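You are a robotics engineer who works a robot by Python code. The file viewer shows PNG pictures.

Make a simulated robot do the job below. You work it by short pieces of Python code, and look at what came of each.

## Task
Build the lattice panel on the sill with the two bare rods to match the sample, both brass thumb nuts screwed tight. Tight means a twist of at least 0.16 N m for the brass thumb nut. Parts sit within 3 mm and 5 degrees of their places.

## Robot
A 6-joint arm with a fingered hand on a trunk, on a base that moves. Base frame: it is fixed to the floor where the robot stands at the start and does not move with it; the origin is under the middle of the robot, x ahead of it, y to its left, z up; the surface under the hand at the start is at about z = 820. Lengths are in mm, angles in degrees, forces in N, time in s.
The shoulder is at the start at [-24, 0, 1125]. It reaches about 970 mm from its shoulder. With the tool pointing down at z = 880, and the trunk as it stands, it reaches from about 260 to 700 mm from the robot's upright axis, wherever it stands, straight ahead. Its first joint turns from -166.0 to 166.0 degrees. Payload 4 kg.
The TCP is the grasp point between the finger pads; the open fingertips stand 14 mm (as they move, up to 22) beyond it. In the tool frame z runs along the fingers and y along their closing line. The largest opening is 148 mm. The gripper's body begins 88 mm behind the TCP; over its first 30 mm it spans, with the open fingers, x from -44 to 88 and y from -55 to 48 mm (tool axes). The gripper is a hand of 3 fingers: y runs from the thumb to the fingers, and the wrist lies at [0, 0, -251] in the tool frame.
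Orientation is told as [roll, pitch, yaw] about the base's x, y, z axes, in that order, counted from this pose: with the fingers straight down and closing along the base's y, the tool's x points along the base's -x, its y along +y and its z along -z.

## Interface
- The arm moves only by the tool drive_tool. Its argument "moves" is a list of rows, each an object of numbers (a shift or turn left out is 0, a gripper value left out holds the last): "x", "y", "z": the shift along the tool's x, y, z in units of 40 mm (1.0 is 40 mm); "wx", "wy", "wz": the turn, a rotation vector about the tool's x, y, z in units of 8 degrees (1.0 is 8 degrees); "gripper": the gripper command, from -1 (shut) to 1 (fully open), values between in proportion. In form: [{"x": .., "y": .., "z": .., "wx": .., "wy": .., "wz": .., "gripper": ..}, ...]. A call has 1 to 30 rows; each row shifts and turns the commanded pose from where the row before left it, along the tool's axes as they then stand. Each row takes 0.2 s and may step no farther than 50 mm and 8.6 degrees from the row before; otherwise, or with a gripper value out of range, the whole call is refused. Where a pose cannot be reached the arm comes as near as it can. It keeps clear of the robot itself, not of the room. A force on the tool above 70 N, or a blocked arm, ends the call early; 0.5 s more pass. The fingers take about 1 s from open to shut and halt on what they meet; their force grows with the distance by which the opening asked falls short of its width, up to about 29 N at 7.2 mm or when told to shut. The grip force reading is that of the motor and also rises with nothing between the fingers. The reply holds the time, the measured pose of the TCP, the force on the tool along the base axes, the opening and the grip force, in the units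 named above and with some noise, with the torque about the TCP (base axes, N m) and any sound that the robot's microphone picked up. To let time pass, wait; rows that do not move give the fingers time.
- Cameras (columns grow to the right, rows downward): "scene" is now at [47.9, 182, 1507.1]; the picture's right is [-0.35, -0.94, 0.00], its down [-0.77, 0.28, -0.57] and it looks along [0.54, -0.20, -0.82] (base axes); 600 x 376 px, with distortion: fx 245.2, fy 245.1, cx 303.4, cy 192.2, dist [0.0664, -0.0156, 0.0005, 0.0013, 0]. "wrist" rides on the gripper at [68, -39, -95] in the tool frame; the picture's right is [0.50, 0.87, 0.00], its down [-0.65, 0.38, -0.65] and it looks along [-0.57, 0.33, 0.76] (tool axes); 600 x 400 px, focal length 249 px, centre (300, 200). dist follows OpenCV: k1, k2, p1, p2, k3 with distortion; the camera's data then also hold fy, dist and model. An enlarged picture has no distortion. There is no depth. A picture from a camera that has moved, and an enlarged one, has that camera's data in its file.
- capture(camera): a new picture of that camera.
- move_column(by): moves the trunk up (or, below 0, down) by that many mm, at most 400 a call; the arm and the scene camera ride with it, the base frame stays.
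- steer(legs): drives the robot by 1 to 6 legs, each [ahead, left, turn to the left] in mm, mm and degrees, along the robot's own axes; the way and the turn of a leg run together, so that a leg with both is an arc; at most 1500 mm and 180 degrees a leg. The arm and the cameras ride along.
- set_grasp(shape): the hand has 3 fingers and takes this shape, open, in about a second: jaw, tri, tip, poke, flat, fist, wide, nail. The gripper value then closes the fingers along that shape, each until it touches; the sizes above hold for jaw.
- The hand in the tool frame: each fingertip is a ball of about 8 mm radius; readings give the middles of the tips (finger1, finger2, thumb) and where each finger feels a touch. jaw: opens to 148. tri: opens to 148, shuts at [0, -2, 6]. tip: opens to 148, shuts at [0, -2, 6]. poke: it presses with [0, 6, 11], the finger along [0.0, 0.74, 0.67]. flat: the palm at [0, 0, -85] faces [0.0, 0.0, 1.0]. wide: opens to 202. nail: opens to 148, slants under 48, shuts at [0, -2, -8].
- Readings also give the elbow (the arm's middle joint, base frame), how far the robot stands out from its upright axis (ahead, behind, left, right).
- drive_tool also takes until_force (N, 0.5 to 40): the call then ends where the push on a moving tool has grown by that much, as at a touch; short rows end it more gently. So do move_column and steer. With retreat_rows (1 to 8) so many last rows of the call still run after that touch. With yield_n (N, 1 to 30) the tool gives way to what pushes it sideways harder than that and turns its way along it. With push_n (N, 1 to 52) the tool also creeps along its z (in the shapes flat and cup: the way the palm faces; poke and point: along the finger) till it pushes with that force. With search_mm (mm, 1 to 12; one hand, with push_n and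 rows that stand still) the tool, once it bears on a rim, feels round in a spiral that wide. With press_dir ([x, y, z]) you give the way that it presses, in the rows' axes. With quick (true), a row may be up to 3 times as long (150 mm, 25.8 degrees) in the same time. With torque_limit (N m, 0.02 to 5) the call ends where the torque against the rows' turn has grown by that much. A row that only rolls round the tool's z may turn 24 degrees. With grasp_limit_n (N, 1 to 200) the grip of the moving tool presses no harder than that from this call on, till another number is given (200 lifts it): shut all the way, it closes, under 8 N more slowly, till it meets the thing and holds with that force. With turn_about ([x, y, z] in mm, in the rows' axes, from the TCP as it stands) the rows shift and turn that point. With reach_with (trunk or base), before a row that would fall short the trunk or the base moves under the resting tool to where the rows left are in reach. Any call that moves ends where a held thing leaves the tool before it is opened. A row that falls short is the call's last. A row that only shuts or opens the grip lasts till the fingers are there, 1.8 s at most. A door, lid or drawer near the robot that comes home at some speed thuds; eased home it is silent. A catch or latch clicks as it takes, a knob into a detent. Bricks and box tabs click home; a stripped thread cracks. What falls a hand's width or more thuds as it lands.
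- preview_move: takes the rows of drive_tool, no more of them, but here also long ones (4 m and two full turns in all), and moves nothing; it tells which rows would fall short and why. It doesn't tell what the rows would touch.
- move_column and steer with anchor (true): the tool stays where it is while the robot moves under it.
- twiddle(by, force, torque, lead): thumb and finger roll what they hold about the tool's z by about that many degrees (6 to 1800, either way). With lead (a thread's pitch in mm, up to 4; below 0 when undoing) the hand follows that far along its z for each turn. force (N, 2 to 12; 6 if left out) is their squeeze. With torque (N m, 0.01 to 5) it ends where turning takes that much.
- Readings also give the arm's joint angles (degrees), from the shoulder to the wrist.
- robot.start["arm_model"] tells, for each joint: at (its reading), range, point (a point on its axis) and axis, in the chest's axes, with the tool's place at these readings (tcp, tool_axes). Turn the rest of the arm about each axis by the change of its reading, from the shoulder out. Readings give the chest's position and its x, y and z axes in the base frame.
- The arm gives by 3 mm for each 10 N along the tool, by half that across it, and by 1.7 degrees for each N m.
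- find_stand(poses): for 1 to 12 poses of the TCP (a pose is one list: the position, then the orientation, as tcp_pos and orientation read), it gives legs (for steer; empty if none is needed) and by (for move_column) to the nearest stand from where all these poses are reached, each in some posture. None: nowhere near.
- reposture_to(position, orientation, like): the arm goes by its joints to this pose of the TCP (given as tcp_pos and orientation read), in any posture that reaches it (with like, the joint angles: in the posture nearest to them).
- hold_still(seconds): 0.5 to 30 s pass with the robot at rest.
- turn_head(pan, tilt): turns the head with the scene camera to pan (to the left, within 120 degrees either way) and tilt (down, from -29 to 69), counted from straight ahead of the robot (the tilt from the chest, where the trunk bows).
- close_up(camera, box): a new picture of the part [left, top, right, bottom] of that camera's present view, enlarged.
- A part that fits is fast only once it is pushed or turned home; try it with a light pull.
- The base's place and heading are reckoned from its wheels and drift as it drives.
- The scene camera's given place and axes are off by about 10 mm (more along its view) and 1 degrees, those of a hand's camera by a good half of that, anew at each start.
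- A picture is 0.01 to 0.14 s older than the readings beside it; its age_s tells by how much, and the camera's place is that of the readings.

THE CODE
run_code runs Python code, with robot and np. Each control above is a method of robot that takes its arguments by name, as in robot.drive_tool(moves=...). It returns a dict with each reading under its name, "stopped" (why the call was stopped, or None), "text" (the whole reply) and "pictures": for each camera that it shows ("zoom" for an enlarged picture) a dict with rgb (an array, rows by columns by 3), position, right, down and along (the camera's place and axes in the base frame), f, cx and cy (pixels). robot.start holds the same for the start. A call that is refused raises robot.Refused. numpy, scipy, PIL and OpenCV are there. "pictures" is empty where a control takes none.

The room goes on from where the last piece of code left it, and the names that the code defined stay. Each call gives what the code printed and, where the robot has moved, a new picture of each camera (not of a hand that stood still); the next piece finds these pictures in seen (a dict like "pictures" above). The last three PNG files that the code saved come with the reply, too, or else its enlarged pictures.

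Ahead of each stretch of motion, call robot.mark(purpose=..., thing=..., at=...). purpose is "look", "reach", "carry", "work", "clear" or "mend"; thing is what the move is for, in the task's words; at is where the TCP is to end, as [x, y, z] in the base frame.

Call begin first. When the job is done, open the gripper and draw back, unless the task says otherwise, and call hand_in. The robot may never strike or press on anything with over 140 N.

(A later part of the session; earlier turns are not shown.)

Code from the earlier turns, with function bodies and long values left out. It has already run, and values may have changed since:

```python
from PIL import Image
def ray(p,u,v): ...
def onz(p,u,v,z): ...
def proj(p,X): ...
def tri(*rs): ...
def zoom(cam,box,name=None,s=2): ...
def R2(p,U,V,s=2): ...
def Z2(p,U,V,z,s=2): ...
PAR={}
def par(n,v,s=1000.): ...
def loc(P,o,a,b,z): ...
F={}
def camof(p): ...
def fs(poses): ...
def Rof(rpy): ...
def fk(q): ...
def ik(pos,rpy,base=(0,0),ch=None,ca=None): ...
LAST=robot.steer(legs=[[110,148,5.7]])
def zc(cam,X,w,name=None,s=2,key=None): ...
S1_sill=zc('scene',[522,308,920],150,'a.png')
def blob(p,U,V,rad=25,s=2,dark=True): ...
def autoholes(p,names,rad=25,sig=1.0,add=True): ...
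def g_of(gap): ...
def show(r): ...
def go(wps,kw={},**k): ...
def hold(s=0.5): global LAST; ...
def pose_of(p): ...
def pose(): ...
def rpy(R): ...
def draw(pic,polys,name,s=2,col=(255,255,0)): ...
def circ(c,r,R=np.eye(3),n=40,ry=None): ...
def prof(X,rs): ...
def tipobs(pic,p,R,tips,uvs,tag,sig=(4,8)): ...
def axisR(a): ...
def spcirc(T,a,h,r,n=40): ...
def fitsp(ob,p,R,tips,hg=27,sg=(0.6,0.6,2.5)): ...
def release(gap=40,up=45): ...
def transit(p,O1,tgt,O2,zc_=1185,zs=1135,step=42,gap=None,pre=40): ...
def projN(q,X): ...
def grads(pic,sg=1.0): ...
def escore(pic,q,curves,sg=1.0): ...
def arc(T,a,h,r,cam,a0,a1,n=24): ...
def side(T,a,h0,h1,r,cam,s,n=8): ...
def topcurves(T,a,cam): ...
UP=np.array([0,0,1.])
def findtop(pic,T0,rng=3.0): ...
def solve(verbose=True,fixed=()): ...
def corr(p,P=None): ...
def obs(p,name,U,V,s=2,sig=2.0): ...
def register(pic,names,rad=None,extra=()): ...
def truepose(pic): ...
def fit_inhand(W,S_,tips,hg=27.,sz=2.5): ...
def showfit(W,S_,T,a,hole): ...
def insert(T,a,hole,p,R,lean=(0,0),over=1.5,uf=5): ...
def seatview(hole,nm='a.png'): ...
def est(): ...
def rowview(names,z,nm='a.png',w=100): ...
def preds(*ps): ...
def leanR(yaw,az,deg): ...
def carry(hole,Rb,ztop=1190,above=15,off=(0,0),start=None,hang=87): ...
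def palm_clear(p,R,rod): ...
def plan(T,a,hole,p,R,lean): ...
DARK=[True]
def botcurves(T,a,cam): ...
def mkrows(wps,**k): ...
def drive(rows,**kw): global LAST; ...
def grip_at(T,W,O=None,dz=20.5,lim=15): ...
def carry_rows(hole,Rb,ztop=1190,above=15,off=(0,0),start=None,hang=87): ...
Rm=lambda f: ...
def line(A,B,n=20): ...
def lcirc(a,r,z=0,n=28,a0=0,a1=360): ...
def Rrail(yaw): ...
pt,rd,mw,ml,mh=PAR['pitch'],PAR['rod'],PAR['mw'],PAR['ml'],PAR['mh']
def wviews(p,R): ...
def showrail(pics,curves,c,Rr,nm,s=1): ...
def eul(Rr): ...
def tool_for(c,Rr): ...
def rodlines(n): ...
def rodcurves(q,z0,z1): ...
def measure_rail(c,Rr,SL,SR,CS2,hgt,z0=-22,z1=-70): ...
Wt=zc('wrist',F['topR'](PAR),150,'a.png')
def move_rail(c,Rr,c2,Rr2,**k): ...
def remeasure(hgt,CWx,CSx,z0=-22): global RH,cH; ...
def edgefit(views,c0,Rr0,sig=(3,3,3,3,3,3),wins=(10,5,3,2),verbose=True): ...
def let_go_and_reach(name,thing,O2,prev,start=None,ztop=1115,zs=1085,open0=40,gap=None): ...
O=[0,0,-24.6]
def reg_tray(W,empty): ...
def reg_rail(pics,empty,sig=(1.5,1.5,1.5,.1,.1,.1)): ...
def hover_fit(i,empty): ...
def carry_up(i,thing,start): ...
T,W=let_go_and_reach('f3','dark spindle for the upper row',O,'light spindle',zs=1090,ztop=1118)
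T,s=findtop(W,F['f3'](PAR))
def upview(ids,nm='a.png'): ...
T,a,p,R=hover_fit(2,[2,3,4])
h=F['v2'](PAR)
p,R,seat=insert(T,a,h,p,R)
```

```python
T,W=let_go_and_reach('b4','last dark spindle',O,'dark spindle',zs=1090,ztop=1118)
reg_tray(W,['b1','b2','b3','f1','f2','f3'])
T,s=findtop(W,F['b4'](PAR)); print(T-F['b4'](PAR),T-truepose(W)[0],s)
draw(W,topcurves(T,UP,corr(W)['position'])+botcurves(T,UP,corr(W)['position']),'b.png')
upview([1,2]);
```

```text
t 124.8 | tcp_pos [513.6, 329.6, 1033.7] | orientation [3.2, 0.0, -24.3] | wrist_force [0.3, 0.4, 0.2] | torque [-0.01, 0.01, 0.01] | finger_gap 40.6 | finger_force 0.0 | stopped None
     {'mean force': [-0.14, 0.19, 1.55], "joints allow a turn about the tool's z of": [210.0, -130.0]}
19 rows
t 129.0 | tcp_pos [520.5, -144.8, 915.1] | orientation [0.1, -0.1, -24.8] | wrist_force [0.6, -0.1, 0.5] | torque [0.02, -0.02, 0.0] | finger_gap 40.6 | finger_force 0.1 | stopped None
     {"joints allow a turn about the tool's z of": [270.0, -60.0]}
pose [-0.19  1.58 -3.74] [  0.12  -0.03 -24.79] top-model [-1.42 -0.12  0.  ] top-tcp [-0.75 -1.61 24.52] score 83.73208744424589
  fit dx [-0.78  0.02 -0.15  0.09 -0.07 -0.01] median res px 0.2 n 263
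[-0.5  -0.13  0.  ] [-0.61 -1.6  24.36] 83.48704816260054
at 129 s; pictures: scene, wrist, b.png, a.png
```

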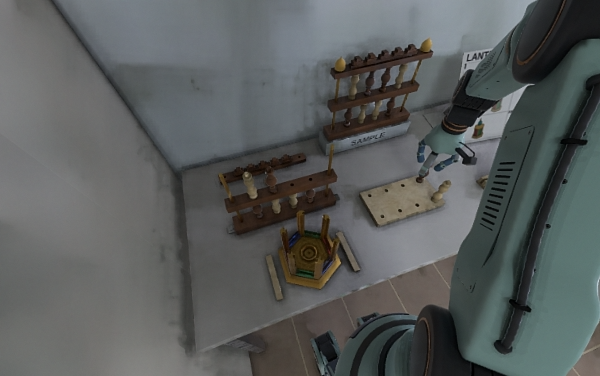

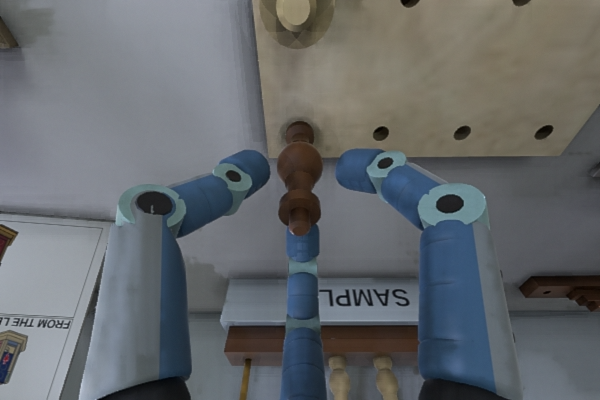

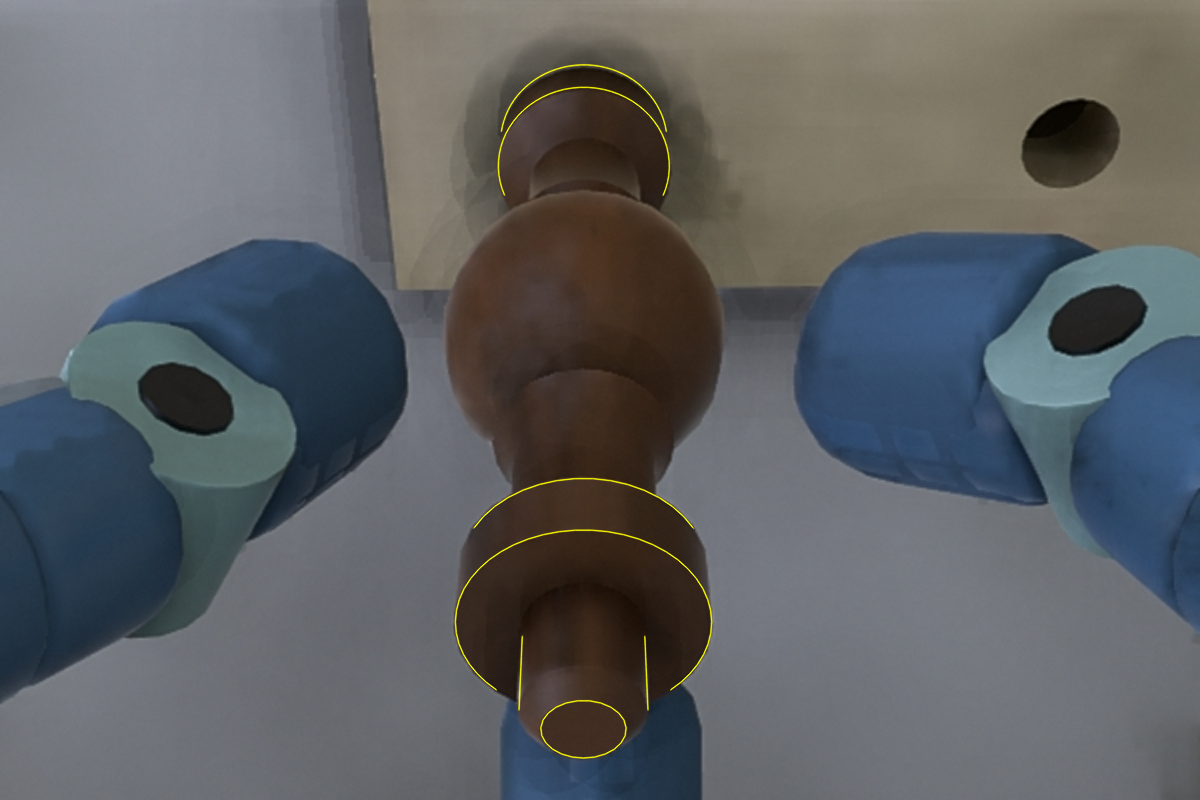

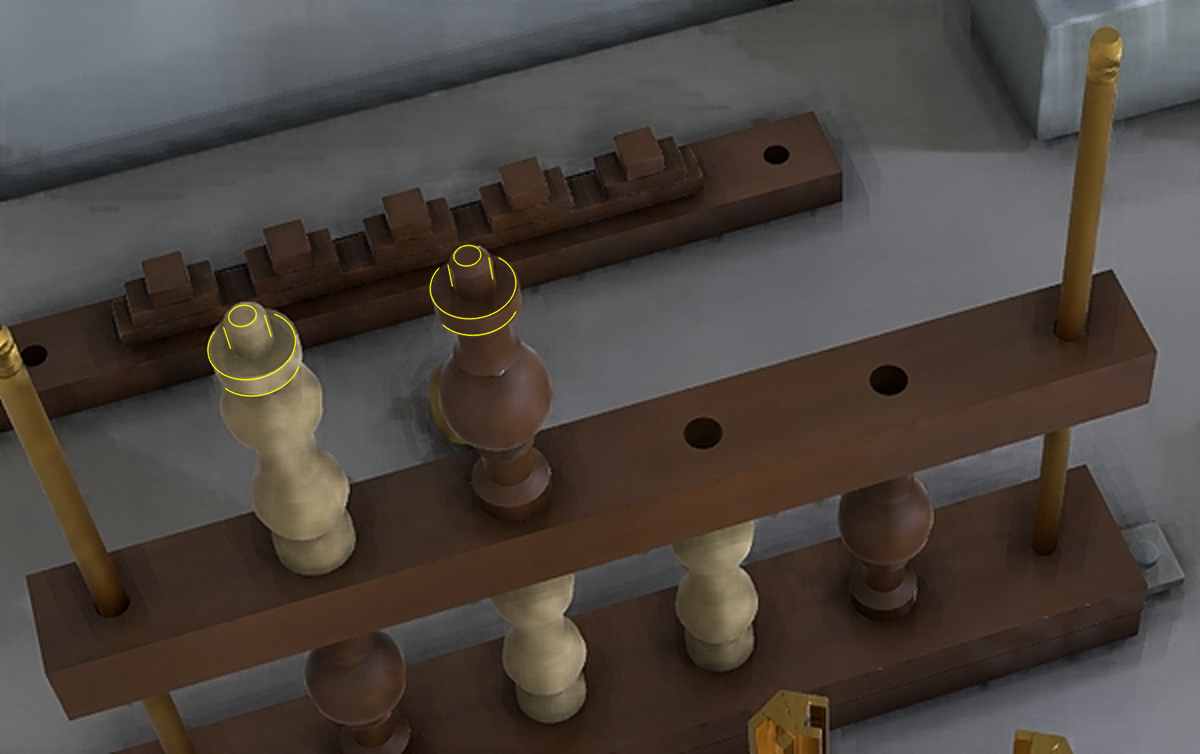

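```python
p,R=grip_at(T,W)
assert 7<LAST['finger_gap']<16
carry_up(3,'last dark spindle to the middle rail',(p,R))
T,a,p,R=hover_fit(3,[3,4])
```

```text
t 130.9 | tcp_pos [520.7, -145.7, 918.5] | orientation [0.1, -0.1, -24.8] | wrist_force [0.2, -0.5, -0.3] | torque [0.03, 0.01, -0.03] | finger_gap 10.1 | finger_force 15.1 | stopped None
     {'mean force': [0.06, 0.1, 0.12], 'touch': [[6.2, 4.7, 6.5], [-6.7, 4.6, 6.6], [1.6, -6.6, 5.1]], "joints allow a turn about the tool's z of": [270.0, -60.0]}
grip at [ 520.13 -145.95  919.57] [  0.07  -0.06 -24.8 ] [[10.4, 6.1, 4.4], [-11.5, 6.1, 5.8], [0.1, -9.7, 4.6]]
t 135.4 | tcp_pos [519.9, 280.0, 1062.6] | orientation [0.0, -0.2, -24.2] | wrist_force [0.4, 0.4, -0.2] | torque [0.0, 0.04, -0.02] | finger_gap 10.6 | finger_force 15.0 | stopped None
     {'touch': [[5.6, 5.6, 5.2], [-7.5, 3.2, 5.1], [0.4, -5.0, 4.4]], "joints allow a turn about the tool's z of": [220.0, -120.0]}
[-1.34  0.14 -0.29] [  0.09  -0.19 -24.28]
  fit dx [ 0.05  0.65 -0.34  0.03 -0.03 -0.11] median res px 0.2 n 382
  fit dx [-0.02 -0.08  0.13 -0.   -0.   -0.  ] median res px 0.2 n 195
x [0.33 0.84 0.5  3.78 6.15] score 207.3 top [ 519.9   283.88 1086.04] tilt [2.16 3.52] tip [515.85 277.28 978.82] in tool [ 0.93 -4.22 84.24]
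hole [521.36 279.   961.96]
at 135 s; pictures: scene, wrist, a.png
```

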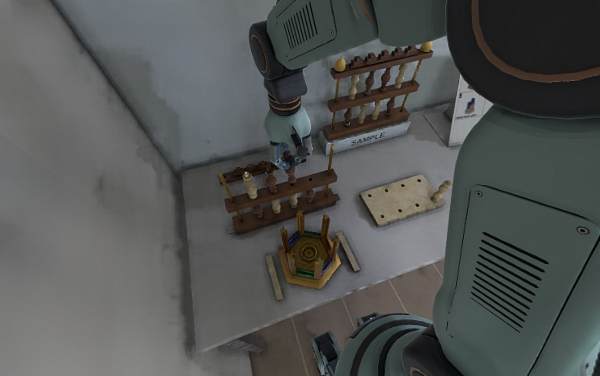

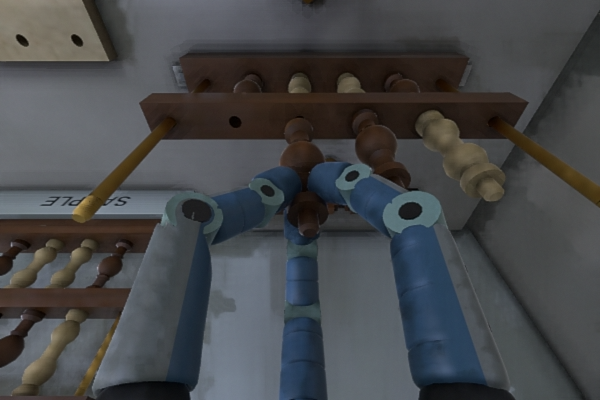

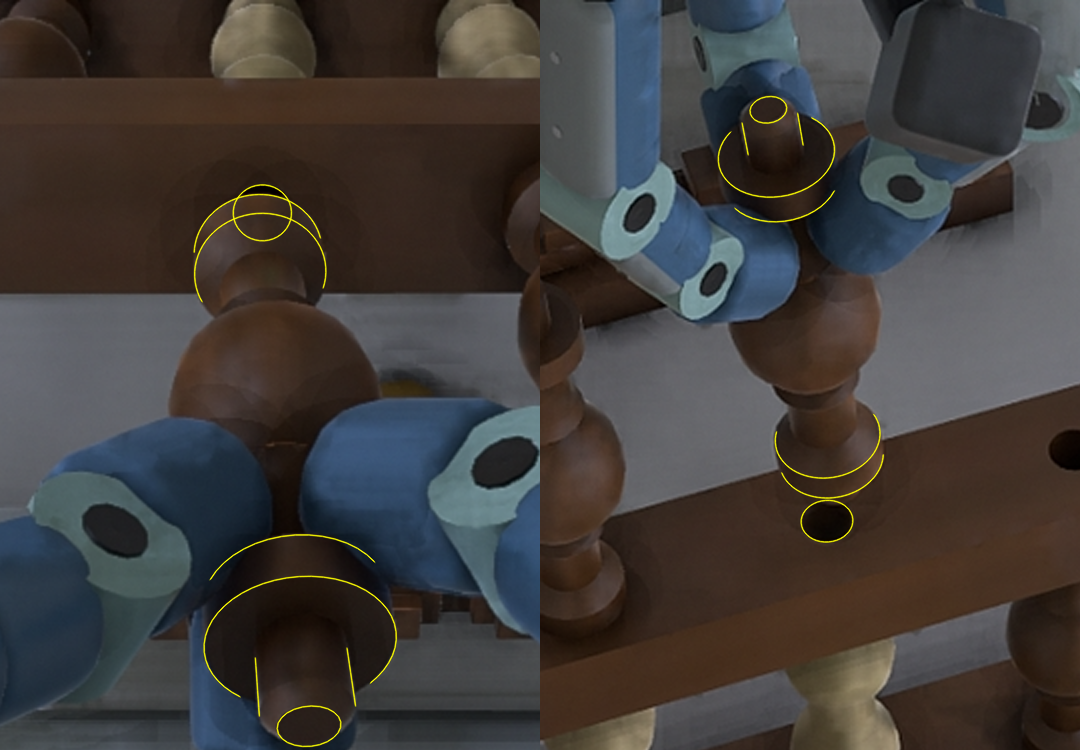

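```python
h=F['v3'](PAR); p,R,seat=insert(T,a,h,p,R,lean=(0.4,0.6)); seatview(h)
```

```text
t 137.7 | tcp_pos [521.7, 277.3, 1035.6] | orientation [3.6, -0.6, -24.4] | wrist_force [-2.3, -0.4, 2.1] | torque [-0.03, -0.01, 0.03] | finger_gap 10.6 | finger_force 14.9 | stopped None
     {'touch': [[5.4, 5.6, 5.8], [-7.6, 5.9, 4.5], [0.1, -5.4, 5.7]], "joints allow a turn about the tool's z of": [220.0, -120.0]}
seat expected at [ 521.    278.05 1035.3 ] now [ 521.56  277.03 1036.97] [  3.57  -0.48 -24.43]
at 138 s; pictures: scene, wrist, a.png
```

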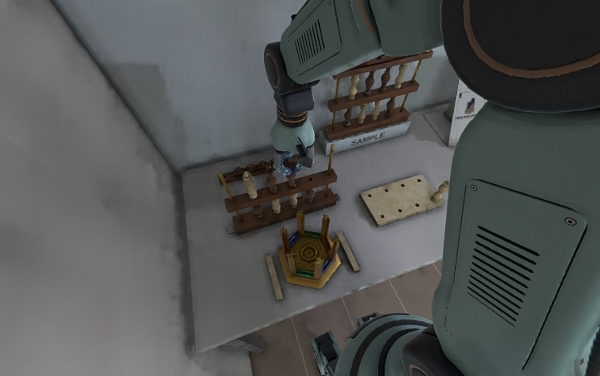

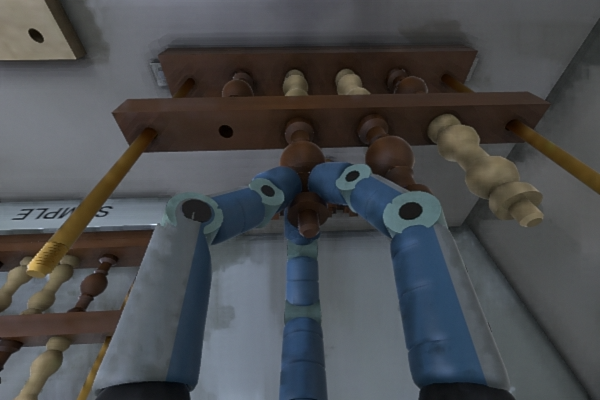

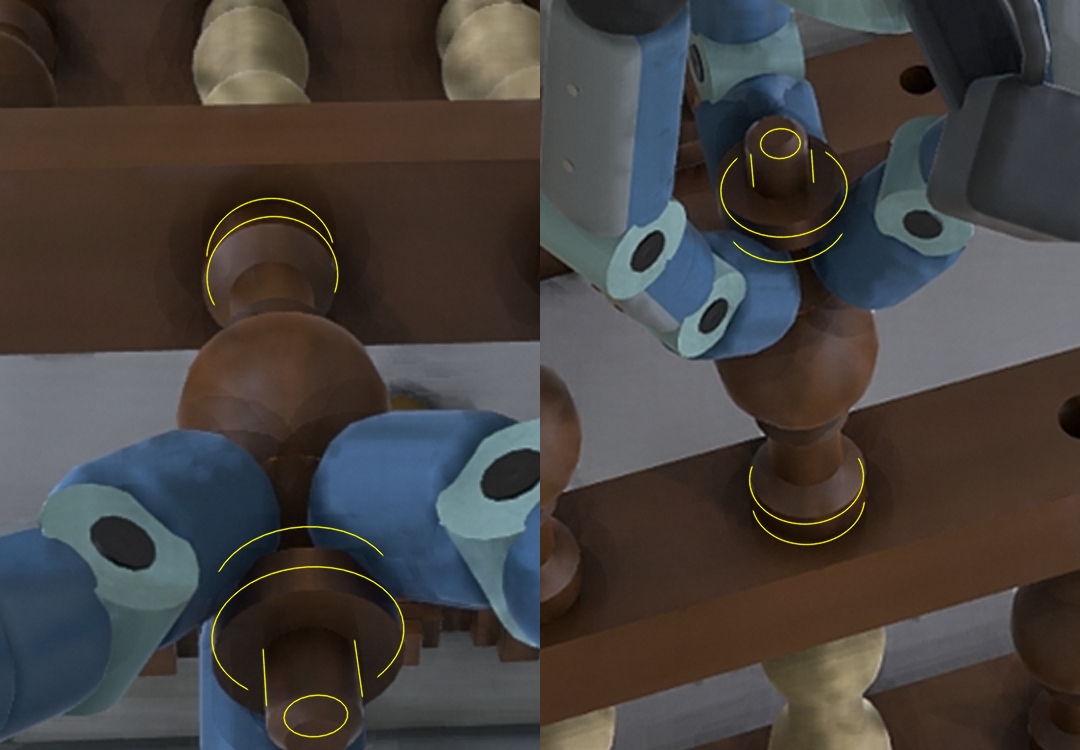

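```python
DARK[0]=False
T,W=let_go_and_reach('f4','last light spindle',O,'last dark spindle',zs=1090,ztop=1118)
reg_tray(W,['b1','b2','b3','b4','f1','f2','f3'])
T,s=findtop(W,F['f4'](PAR)); print(T-F['f4'](PAR),T-truepose(W)[0],s)
draw(W,topcurves(T,UP,corr(W)['position'])+botcurves(T,UP,corr(W)['position']),'b.png')
upview([1,2,3]);
```

```text
t 138.8 | tcp_pos [522.2, 278.1, 1034.8] | orientation [3.6, -0.6, -24.4] | wrist_force [0.4, -0.3, -0.2] | torque [0.01, 0.0, -0.01] | finger_gap 40.8 | finger_force 0.0 | stopped None
     {'mean force': [-0.07, -0.11, 1.06], "joints allow a turn about the tool's z of": [220.0, -120.0]}
18 rows
t 142.9 | tcp_pos [439.4, -154.2, 918.9] | orientation [-0.1, 0.2, -24.4] | wrist_force [-0.1, -0.5, -0.3] | torque [-0.02, 0.02, 0.0] | finger_gap 40.9 | finger_force 0.1 | stopped None
     {"joints allow a turn about the tool's z of": [280.0, -60.0]}
pose [-1.28 -0.75  0.22] [ -0.13   0.24 -24.38] top-model [-0.49 -0.76  0.  ] top-tcp [ 0.88  0.51 20.4 ] score 73.94376849282905
  fit dx [-0.54 -0.9   0.36  0.01  0.08 -0.03] median res px 0.19 n 181
[-0.28  0.1   0.  ] [ 0.55  0.47 20.76] 76.11365598963667
at 143 s; pictures: scene, wrist, b.png, a.png
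```

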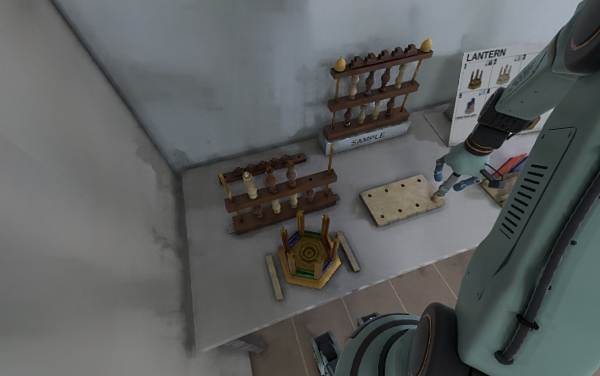

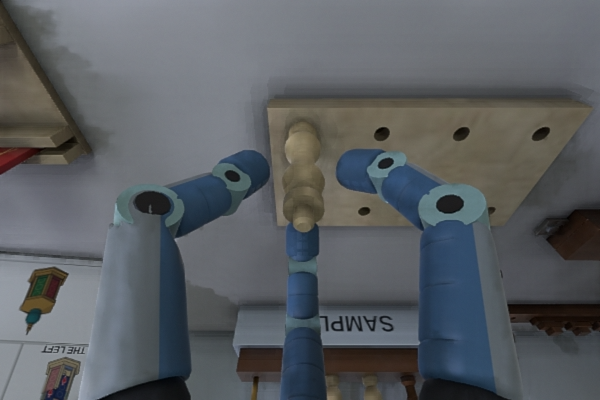

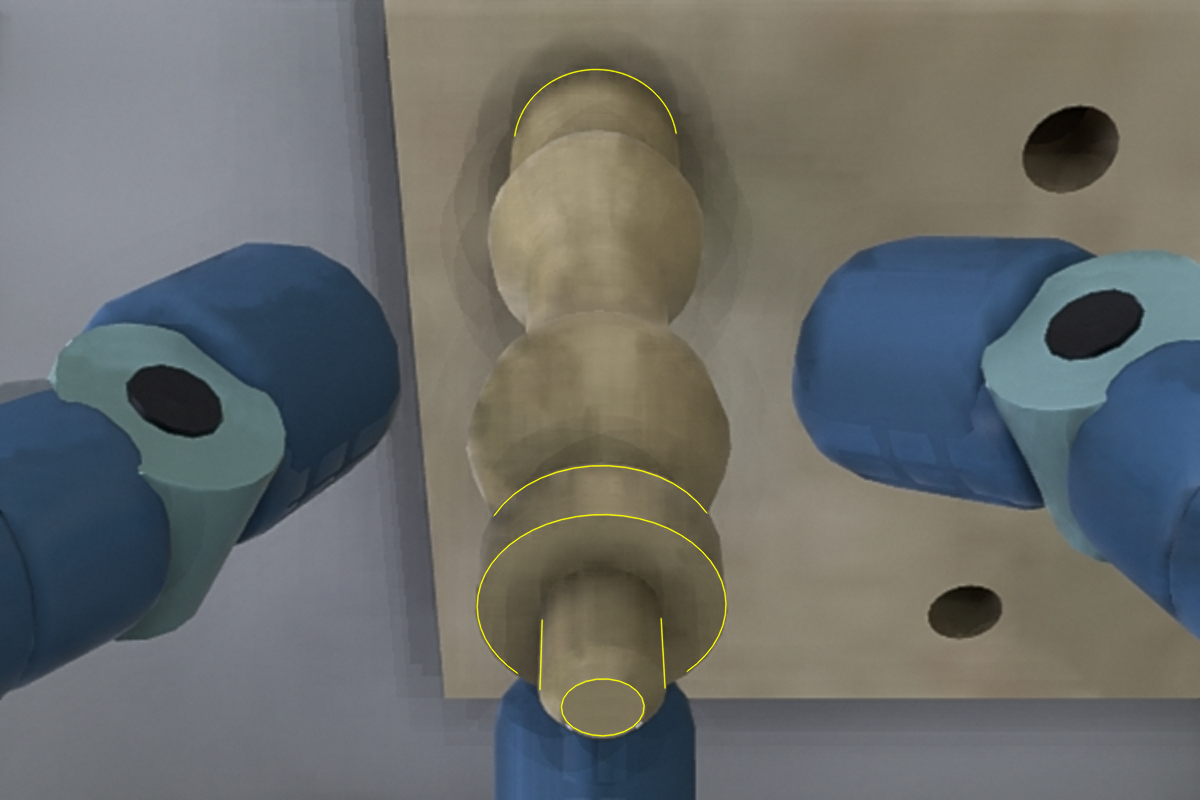

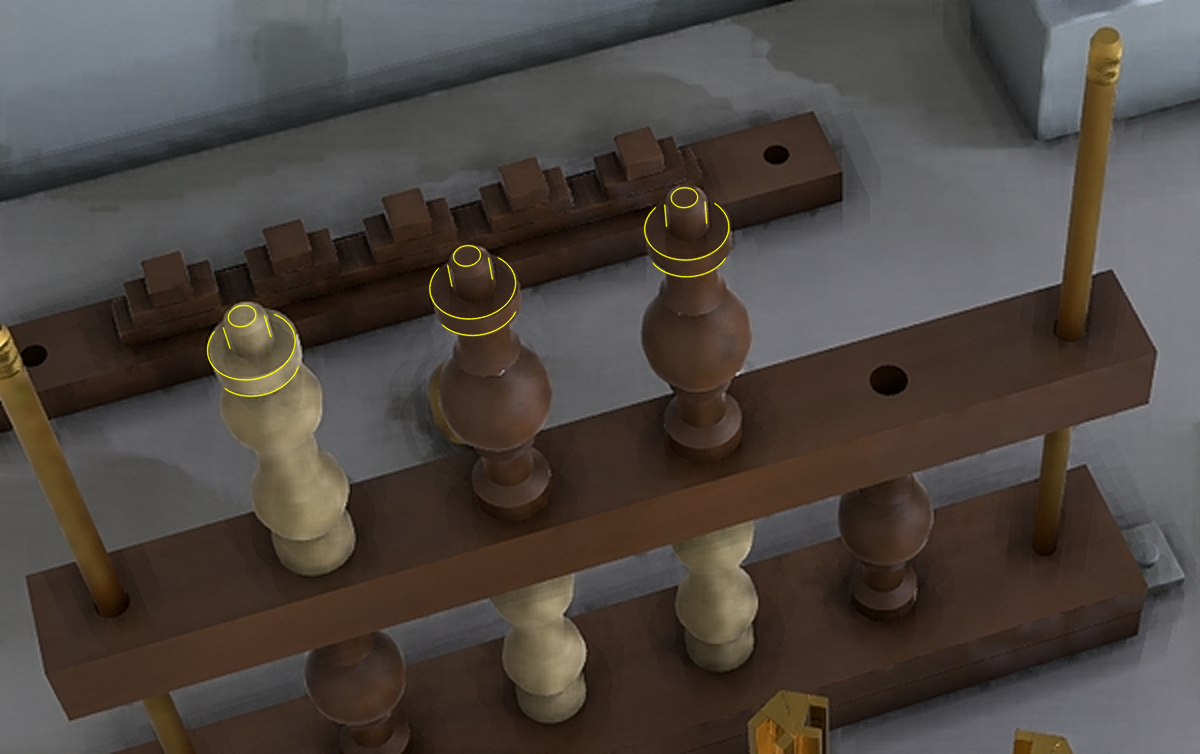

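```python
p,R=grip_at(T,W)
assert 7<LAST['finger_gap']<17
carry_up(4,'last light spindle to the middle rail',(p,R))
T,a,p,R=hover_fit(4,[4])
```

```text
t 144.4 | tcp_pos [439.6, -154.2, 918.8] | orientation [-0.1, 0.2, -24.4] | wrist_force [0.0, -0.2, -1.2] | torque [-0.02, -0.01, 0.0] | finger_gap 25.4 | finger_force 0.1 | stopped None
     {'mean force': [-0.16, -0.08, -0.29], "joints allow a turn about the tool's z of": [280.0, -60.0]}
grip at [ 439.52 -154.68  918.74] [ -0.14   0.23 -24.39] [[20.2, 11.5, 5.7], [-20.1, 12.1, 5.1], [0.2, -18.3, 5.9]]
Traceback (most recent call last):
  File "code73", line 3, in <module>
    assert 7<LAST['finger_gap']<17
           ^^^^^^^^^^^^^^^^^^^^^^^
AssertionError
at 145 s; pictures: scene, wrist
```

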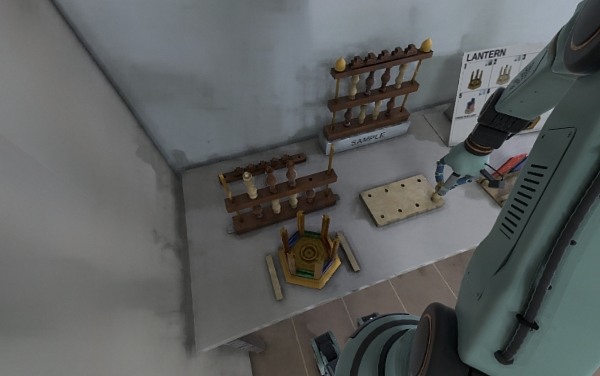

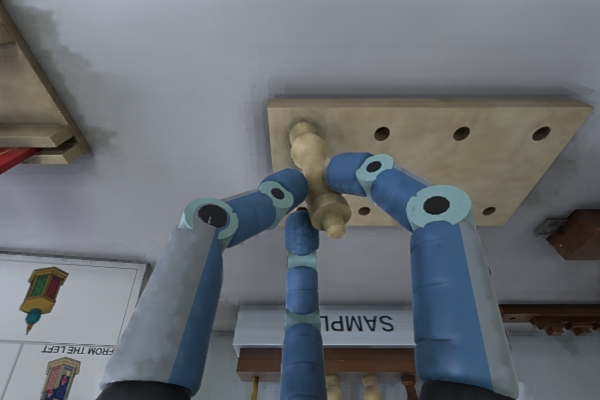

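```python
print(LAST['text'])
W=zc('wrist',p+[0,0,-20],220,'a.png'); S_=zc('scene',p+[0,0,-25],60,'b.png')
```

```text
t: 144.4
tcp_pos: [439.6, -154.2, 918.8]
orientation: [-0.1, 0.2, -24.4]
wrist_force: [0.0, -0.2, -1.2]
mean force: [-0.16, -0.08, -0.29]
torque: [-0.02, -0.01, 0.0]
finger_gap: 25.4
finger_force: 0.1
shape: jaw
fingertips: [[20.2, 11.5, 5.7], [-20.1, 12.1, 5.1], [0.2, -18.3, 5.9]]
joint angles: [46.2, 27.3, 0.0, 109.9, 8.7, 37.9, -112.7]
elbow: [274.0, 18.9, 1418.4]
joints allow a turn about the tool's z of: [280.0, -60.0]
trunk travel left (down, up): [-275.0, 42.0]
robot x, y, heading: [98.7, 152.8, 5.6]
stands out: [372.0, 278.0, 352.0, 398.0]
chest position: [46.6, 145.1, 1129.9]
chest axes: [[0.9862, 0.0993, -0.1322], [-0.1001, 0.995, 0.0], [0.1316, 0.0132, 0.9912]]
head pan, tilt: [-20.3, 55.1]
at 145 s; pictures: a.png, b.png
```

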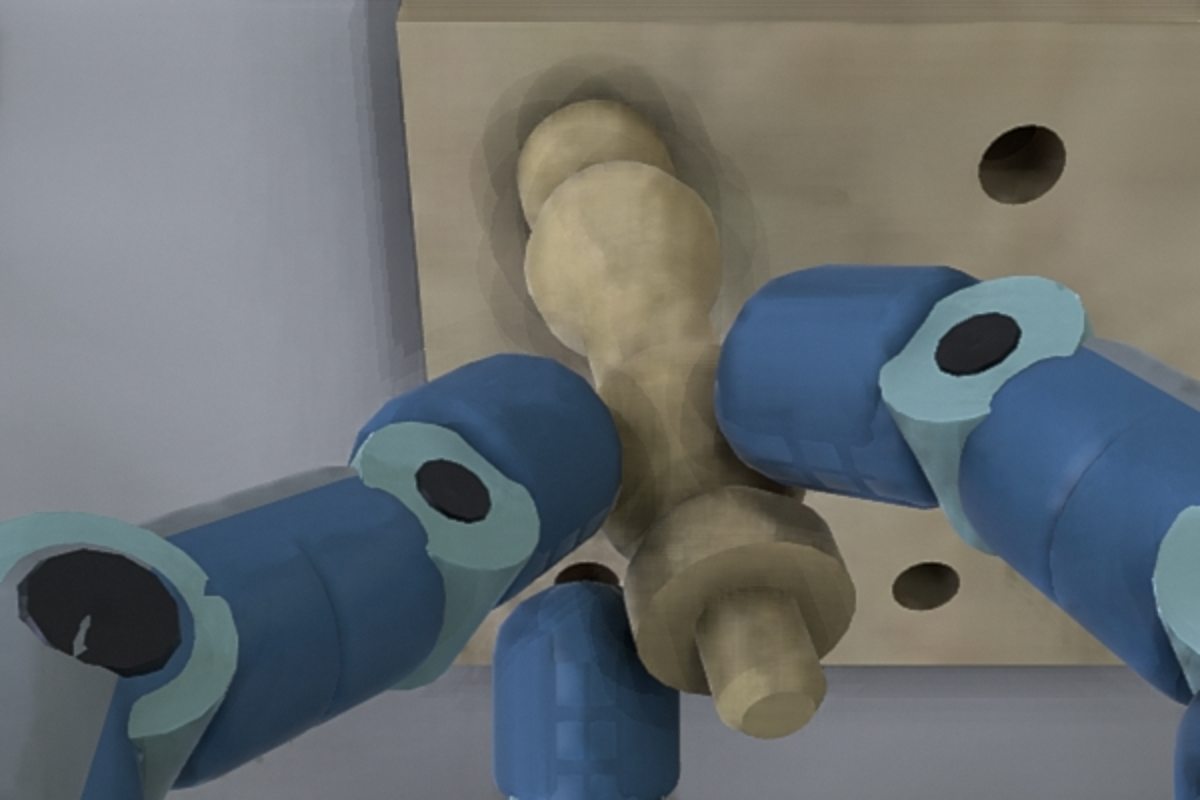

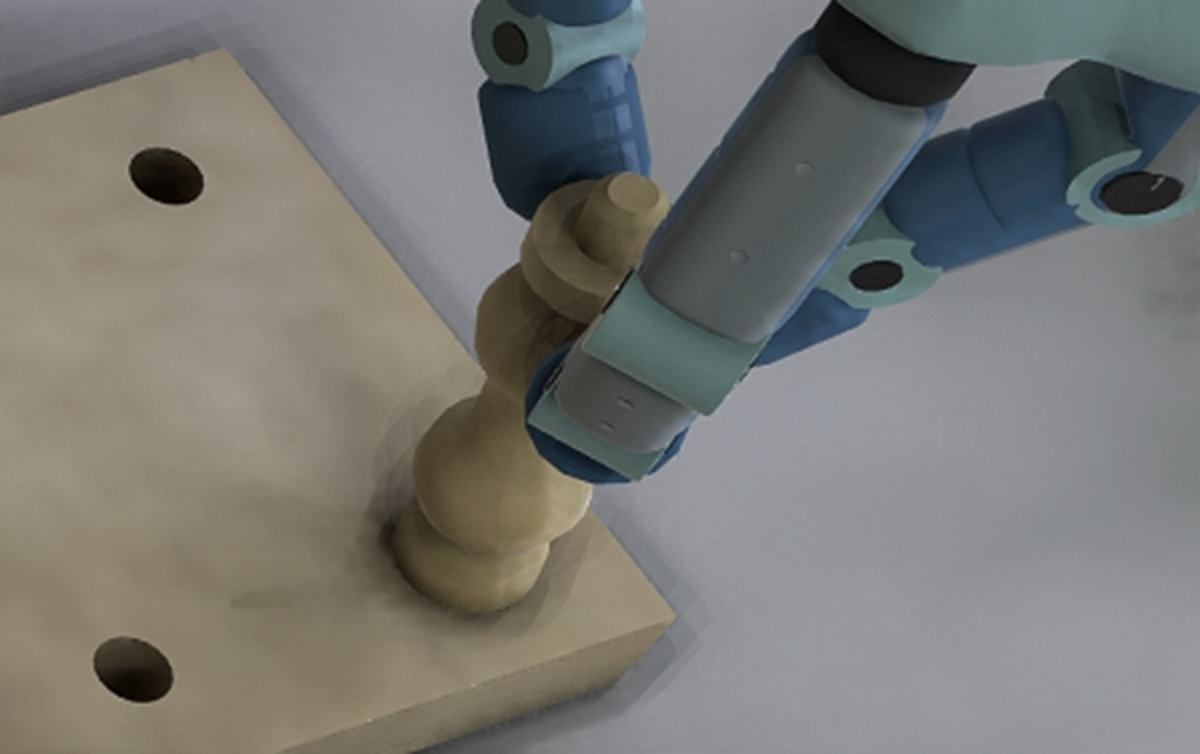

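```python
robot.mark(purpose='mend',thing='grip on the last light spindle',at=[float(x) for x in p])
drive([{'gripper':g_of(42)},{'z':0.},{'z':0.}]); print(LAST['fingertips'])
p,R=est(); W=zc('wrist',p+[0,0,-20],200)
reg_tray(W,['b1','b2','b3','b4','f1','f2','f3'])
T,s=findtop(W,F['f4'](PAR)); print(T-F['f4'](PAR),T-truepose(W)[0],s)
draw(W,topcurves(T,UP,corr(W)['position'])+botcurves(T,UP,corr(W)['position']),'b.png');
```

```text
t 146.4 | tcp_pos [439.6, -154.2, 918.8] | orientation [-0.1, 0.2, -24.4] | wrist_force [-0.1, -0.3, 0.9] | torque [-0.01, -0.04, -0.01] | finger_gap 42.1 | finger_force 0.1 | stopped None
     {'mean force': [-0.1, 0.17, 0.16], "joints allow a turn about the tool's z of": [280.0, -60.0]}
[[24.7, 14.7, 6.4], [-25.3, 14.8, 6.6], [-0.5, -29.4, 5.7]]
  fit dx [-0.59 -0.88  0.33  0.01  0.04 -0.05] median res px 0.19 n 181
[-0.74  1.2   0.  ] [-0.18  1.52 20.82] 72.65452125912279
at 146 s; pictures: scene, wrist, b.png
```

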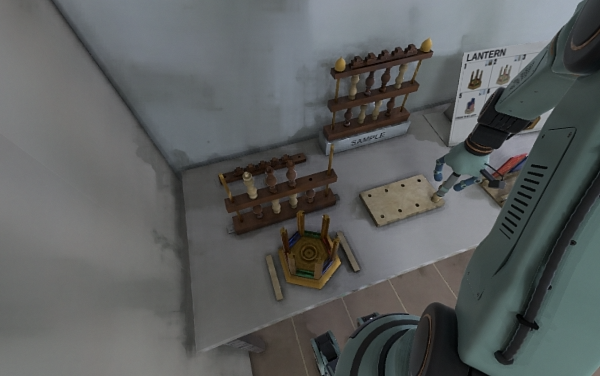

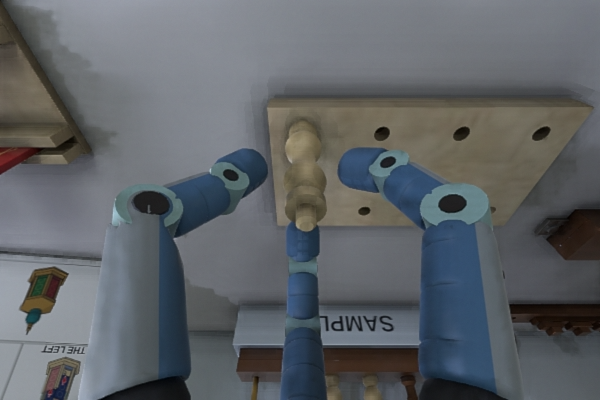

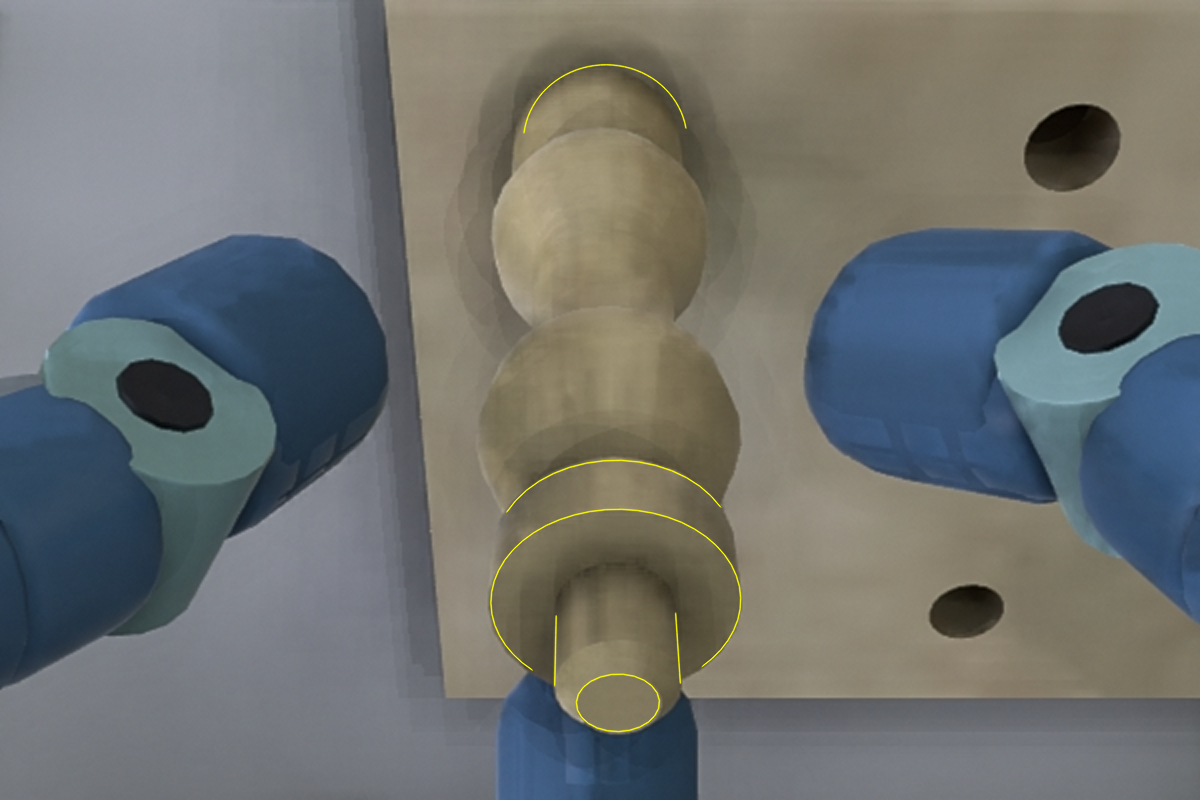

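```python
robot.mark(purpose='reach',thing='last light spindle',at=[float(x) for x in T-[0,0,20.5]])
p,R=truepose(W); tg=T-[0,.5,20.5]
drive(mkrows([(tg,R)],start=(p,R))+[{'gripper':-1}],grasp_limit_n=15); print(LAST['fingertips']); p=tg
W=zc('wrist',p+[0,0,-20],220,'a.png')
```

```text
t 148.3 | tcp_pos [440.3, -153.7, 919.3] | orientation [-0.1, 0.2, -24.4] | wrist_force [0.1, -0.1, -0.6] | torque [0.02, -0.01, 0.01] | finger_gap 14.5 | finger_force 7.2 | stopped None
     {'touch': [[10.1, 3.8, 6.5], [-7.9, 3.9, 6.6], [1.0, -7.9, 7.2]], "joints allow a turn about the tool's z of": [280.0, -60.0]}
[[12.8, 8.1, 5.2], [-12.5, 7.3, 6.5], [0.3, -13.7, 4.6]]
at 148 s; pictures: scene, wrist, a.png
```

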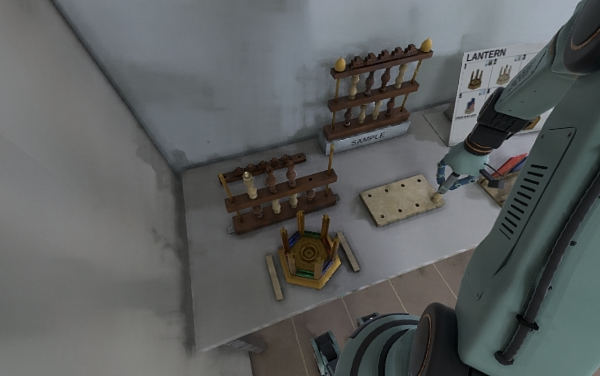

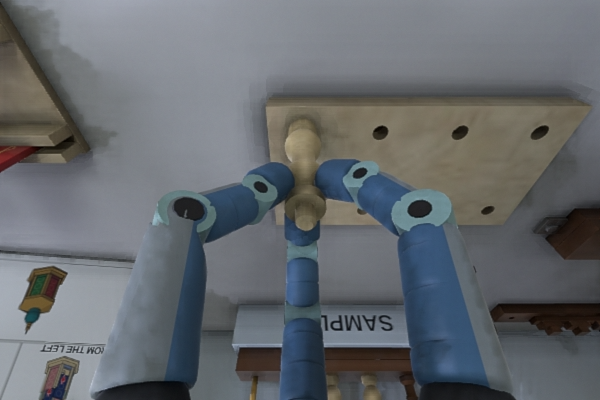

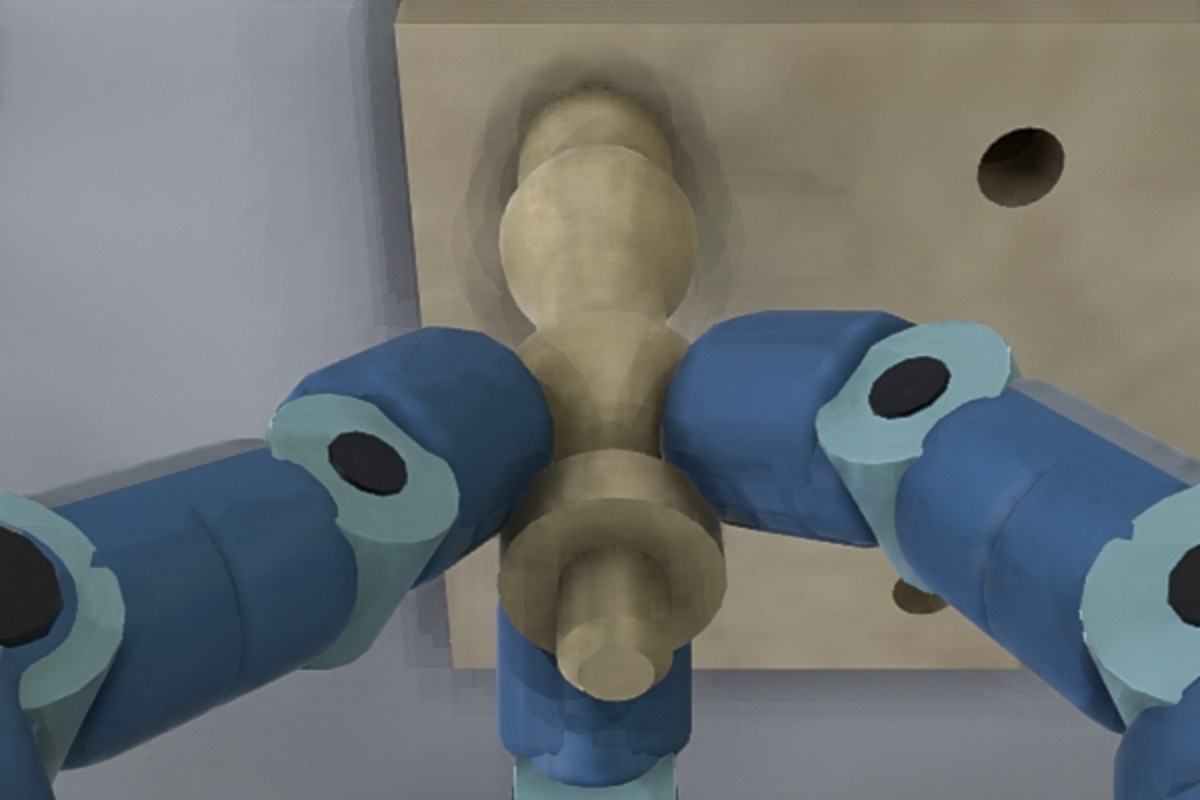

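```python
carry_up(4,'last light spindle to the middle rail',(p,R))
T,a,p,R=hover_fit(4,[4])
```

```text
t 152.6 | tcp_pos [528.1, 225.9, 1063.7] | orientation [-0.1, -0.3, -24.9] | wrist_force [-0.6, 0.5, -0.6] | torque [0.01, 0.03, 0.03] | finger_gap 14.5 | finger_force 14.7 | stopped None
     {'touch': [[8.8, 5.3, 5.3], [-6.6, 3.9, 5.2], [1.2, -8.3, 4.7]], "joints allow a turn about the tool's z of": [220.0, -110.0]}
[ 2.77 -0.45  0.93] [ -0.07  -0.28 -24.88]
  fit dx [ 1.43  0.51 -0.29  0.05  0.02  0.01] median res px 0.2 n 317
  fit dx [-0.02 -0.14  0.08 -0.   -0.   -0.01] median res px 0.18 n 142
x [-0.64 -0.17 -1.3   1.14  1.09] score 151.2 top [ 526.78  227.44 1085.12] tilt [0.65 0.62] tip [525.55 226.27 977.64] in tool [ 1.84 -0.31 86.62]
hole [526.51 225.15 961.9 ]
at 153 s; pictures: scene, wrist, a.png
```

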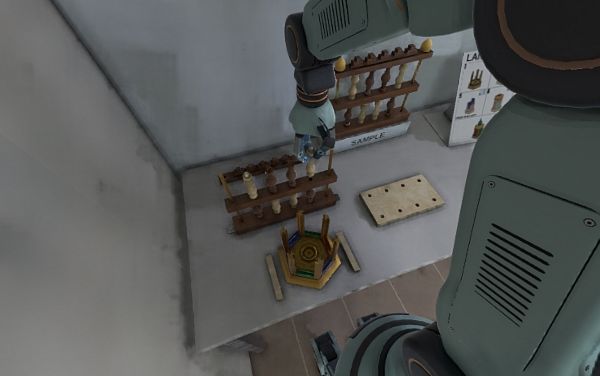

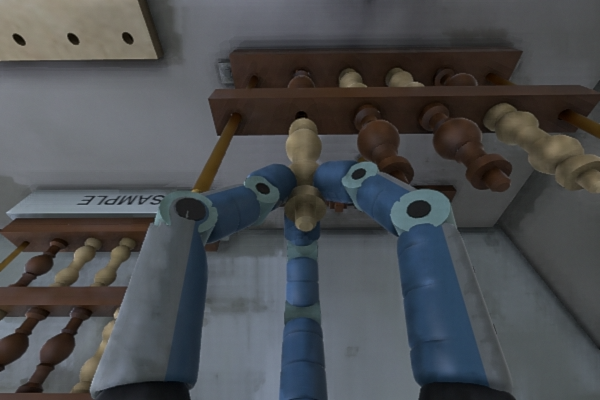

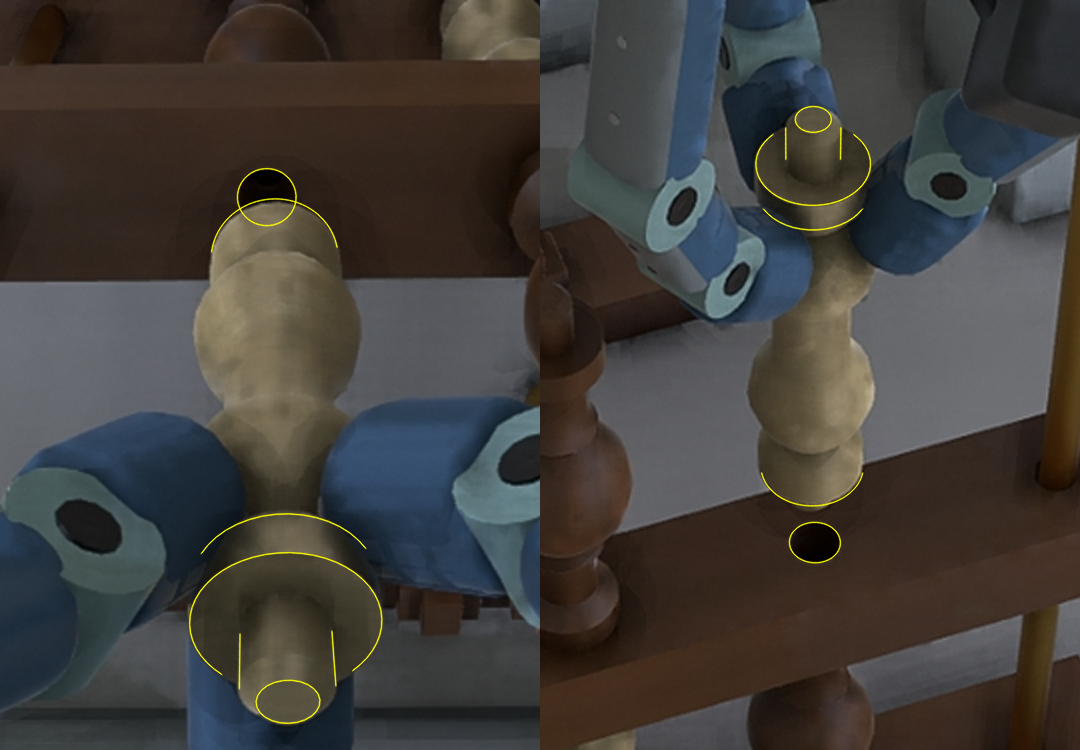

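```python
h=F['v4'](PAR); p,R,seat=insert(T,a,h,p,R); seatview(h)
# trial model of the top rail (frame: x left, y toward robot, z up, origin middle of the bar's top)
TR=dict(l=155.3,w=14.0,h=15.0,cw=8.0,cl=105,ch=6,s1=15,h1=14,s2=7,h2=22,sp=44)
def box(x0,x1,w,z0,z1):
    return [np.array([[x0,w,z1],[x1,w,z1],[x1,-w,z1],[x0,-w,z1],[x0,w,z1]]),np.array([[x0,w,z1],[x0,w,z0],[x1,w,z0],[x1,w,z1]])]
def topmodel(t):
    C=box(-t['l'],t['l'],t['w'],-t['h'],0)+box(-t['cl'],t['cl'],t['cw'],0,t['ch'])
    for i in range(-2,3): C+=box(i*t['sp']-t['s1'],i*t['sp']+t['s1'],t['cw'],t['ch'],t['h1'])+box(i*t['sp']-t['s2'],i*t['sp']+t['s2'],t['cw'],t['h1'],t['h2'])
    return C+[lcirc(rd,4.6),lcirc(-rd,4.6)]
cu=loc(PAR,'u',0,0,PAR['zt']+PAR['uh']); Ru=Rrail(PAR['ua'])
draw(S1_sill,[cu+C@Ru.T for C in topmodel(TR)],'b.png',s=3); Image.open('b.png').crop((80,0,1280,500)).save('b.png')
draw(Wt,[cu+C@Ru.T for C in topmodel(TR)],'c.png');
```

```text
t 155.1 | tcp_pos [529.2, 224.5, 1036.4] | orientation [1.1, -0.6, -24.9] | wrist_force [-0.7, 0.2, 3.3] | torque [-0.01, 0.05, 0.01] | finger_gap 15.6 | finger_force 14.9 | stopped None
     {'touch': [[8.7, 4.8, 5.8], [-7.2, 3.8, 4.9], [1.2, -8.4, 5.8]], "joints allow a turn about the tool's z of": [220.0, -110.0]}
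seat expected at [ 527.    223.95 1037.53] now [ 526.9   224.81 1037.71] [  1.07  -0.56 -24.98]
at 155 s; pictures: scene, wrist, a.png, b.png, c.png
```

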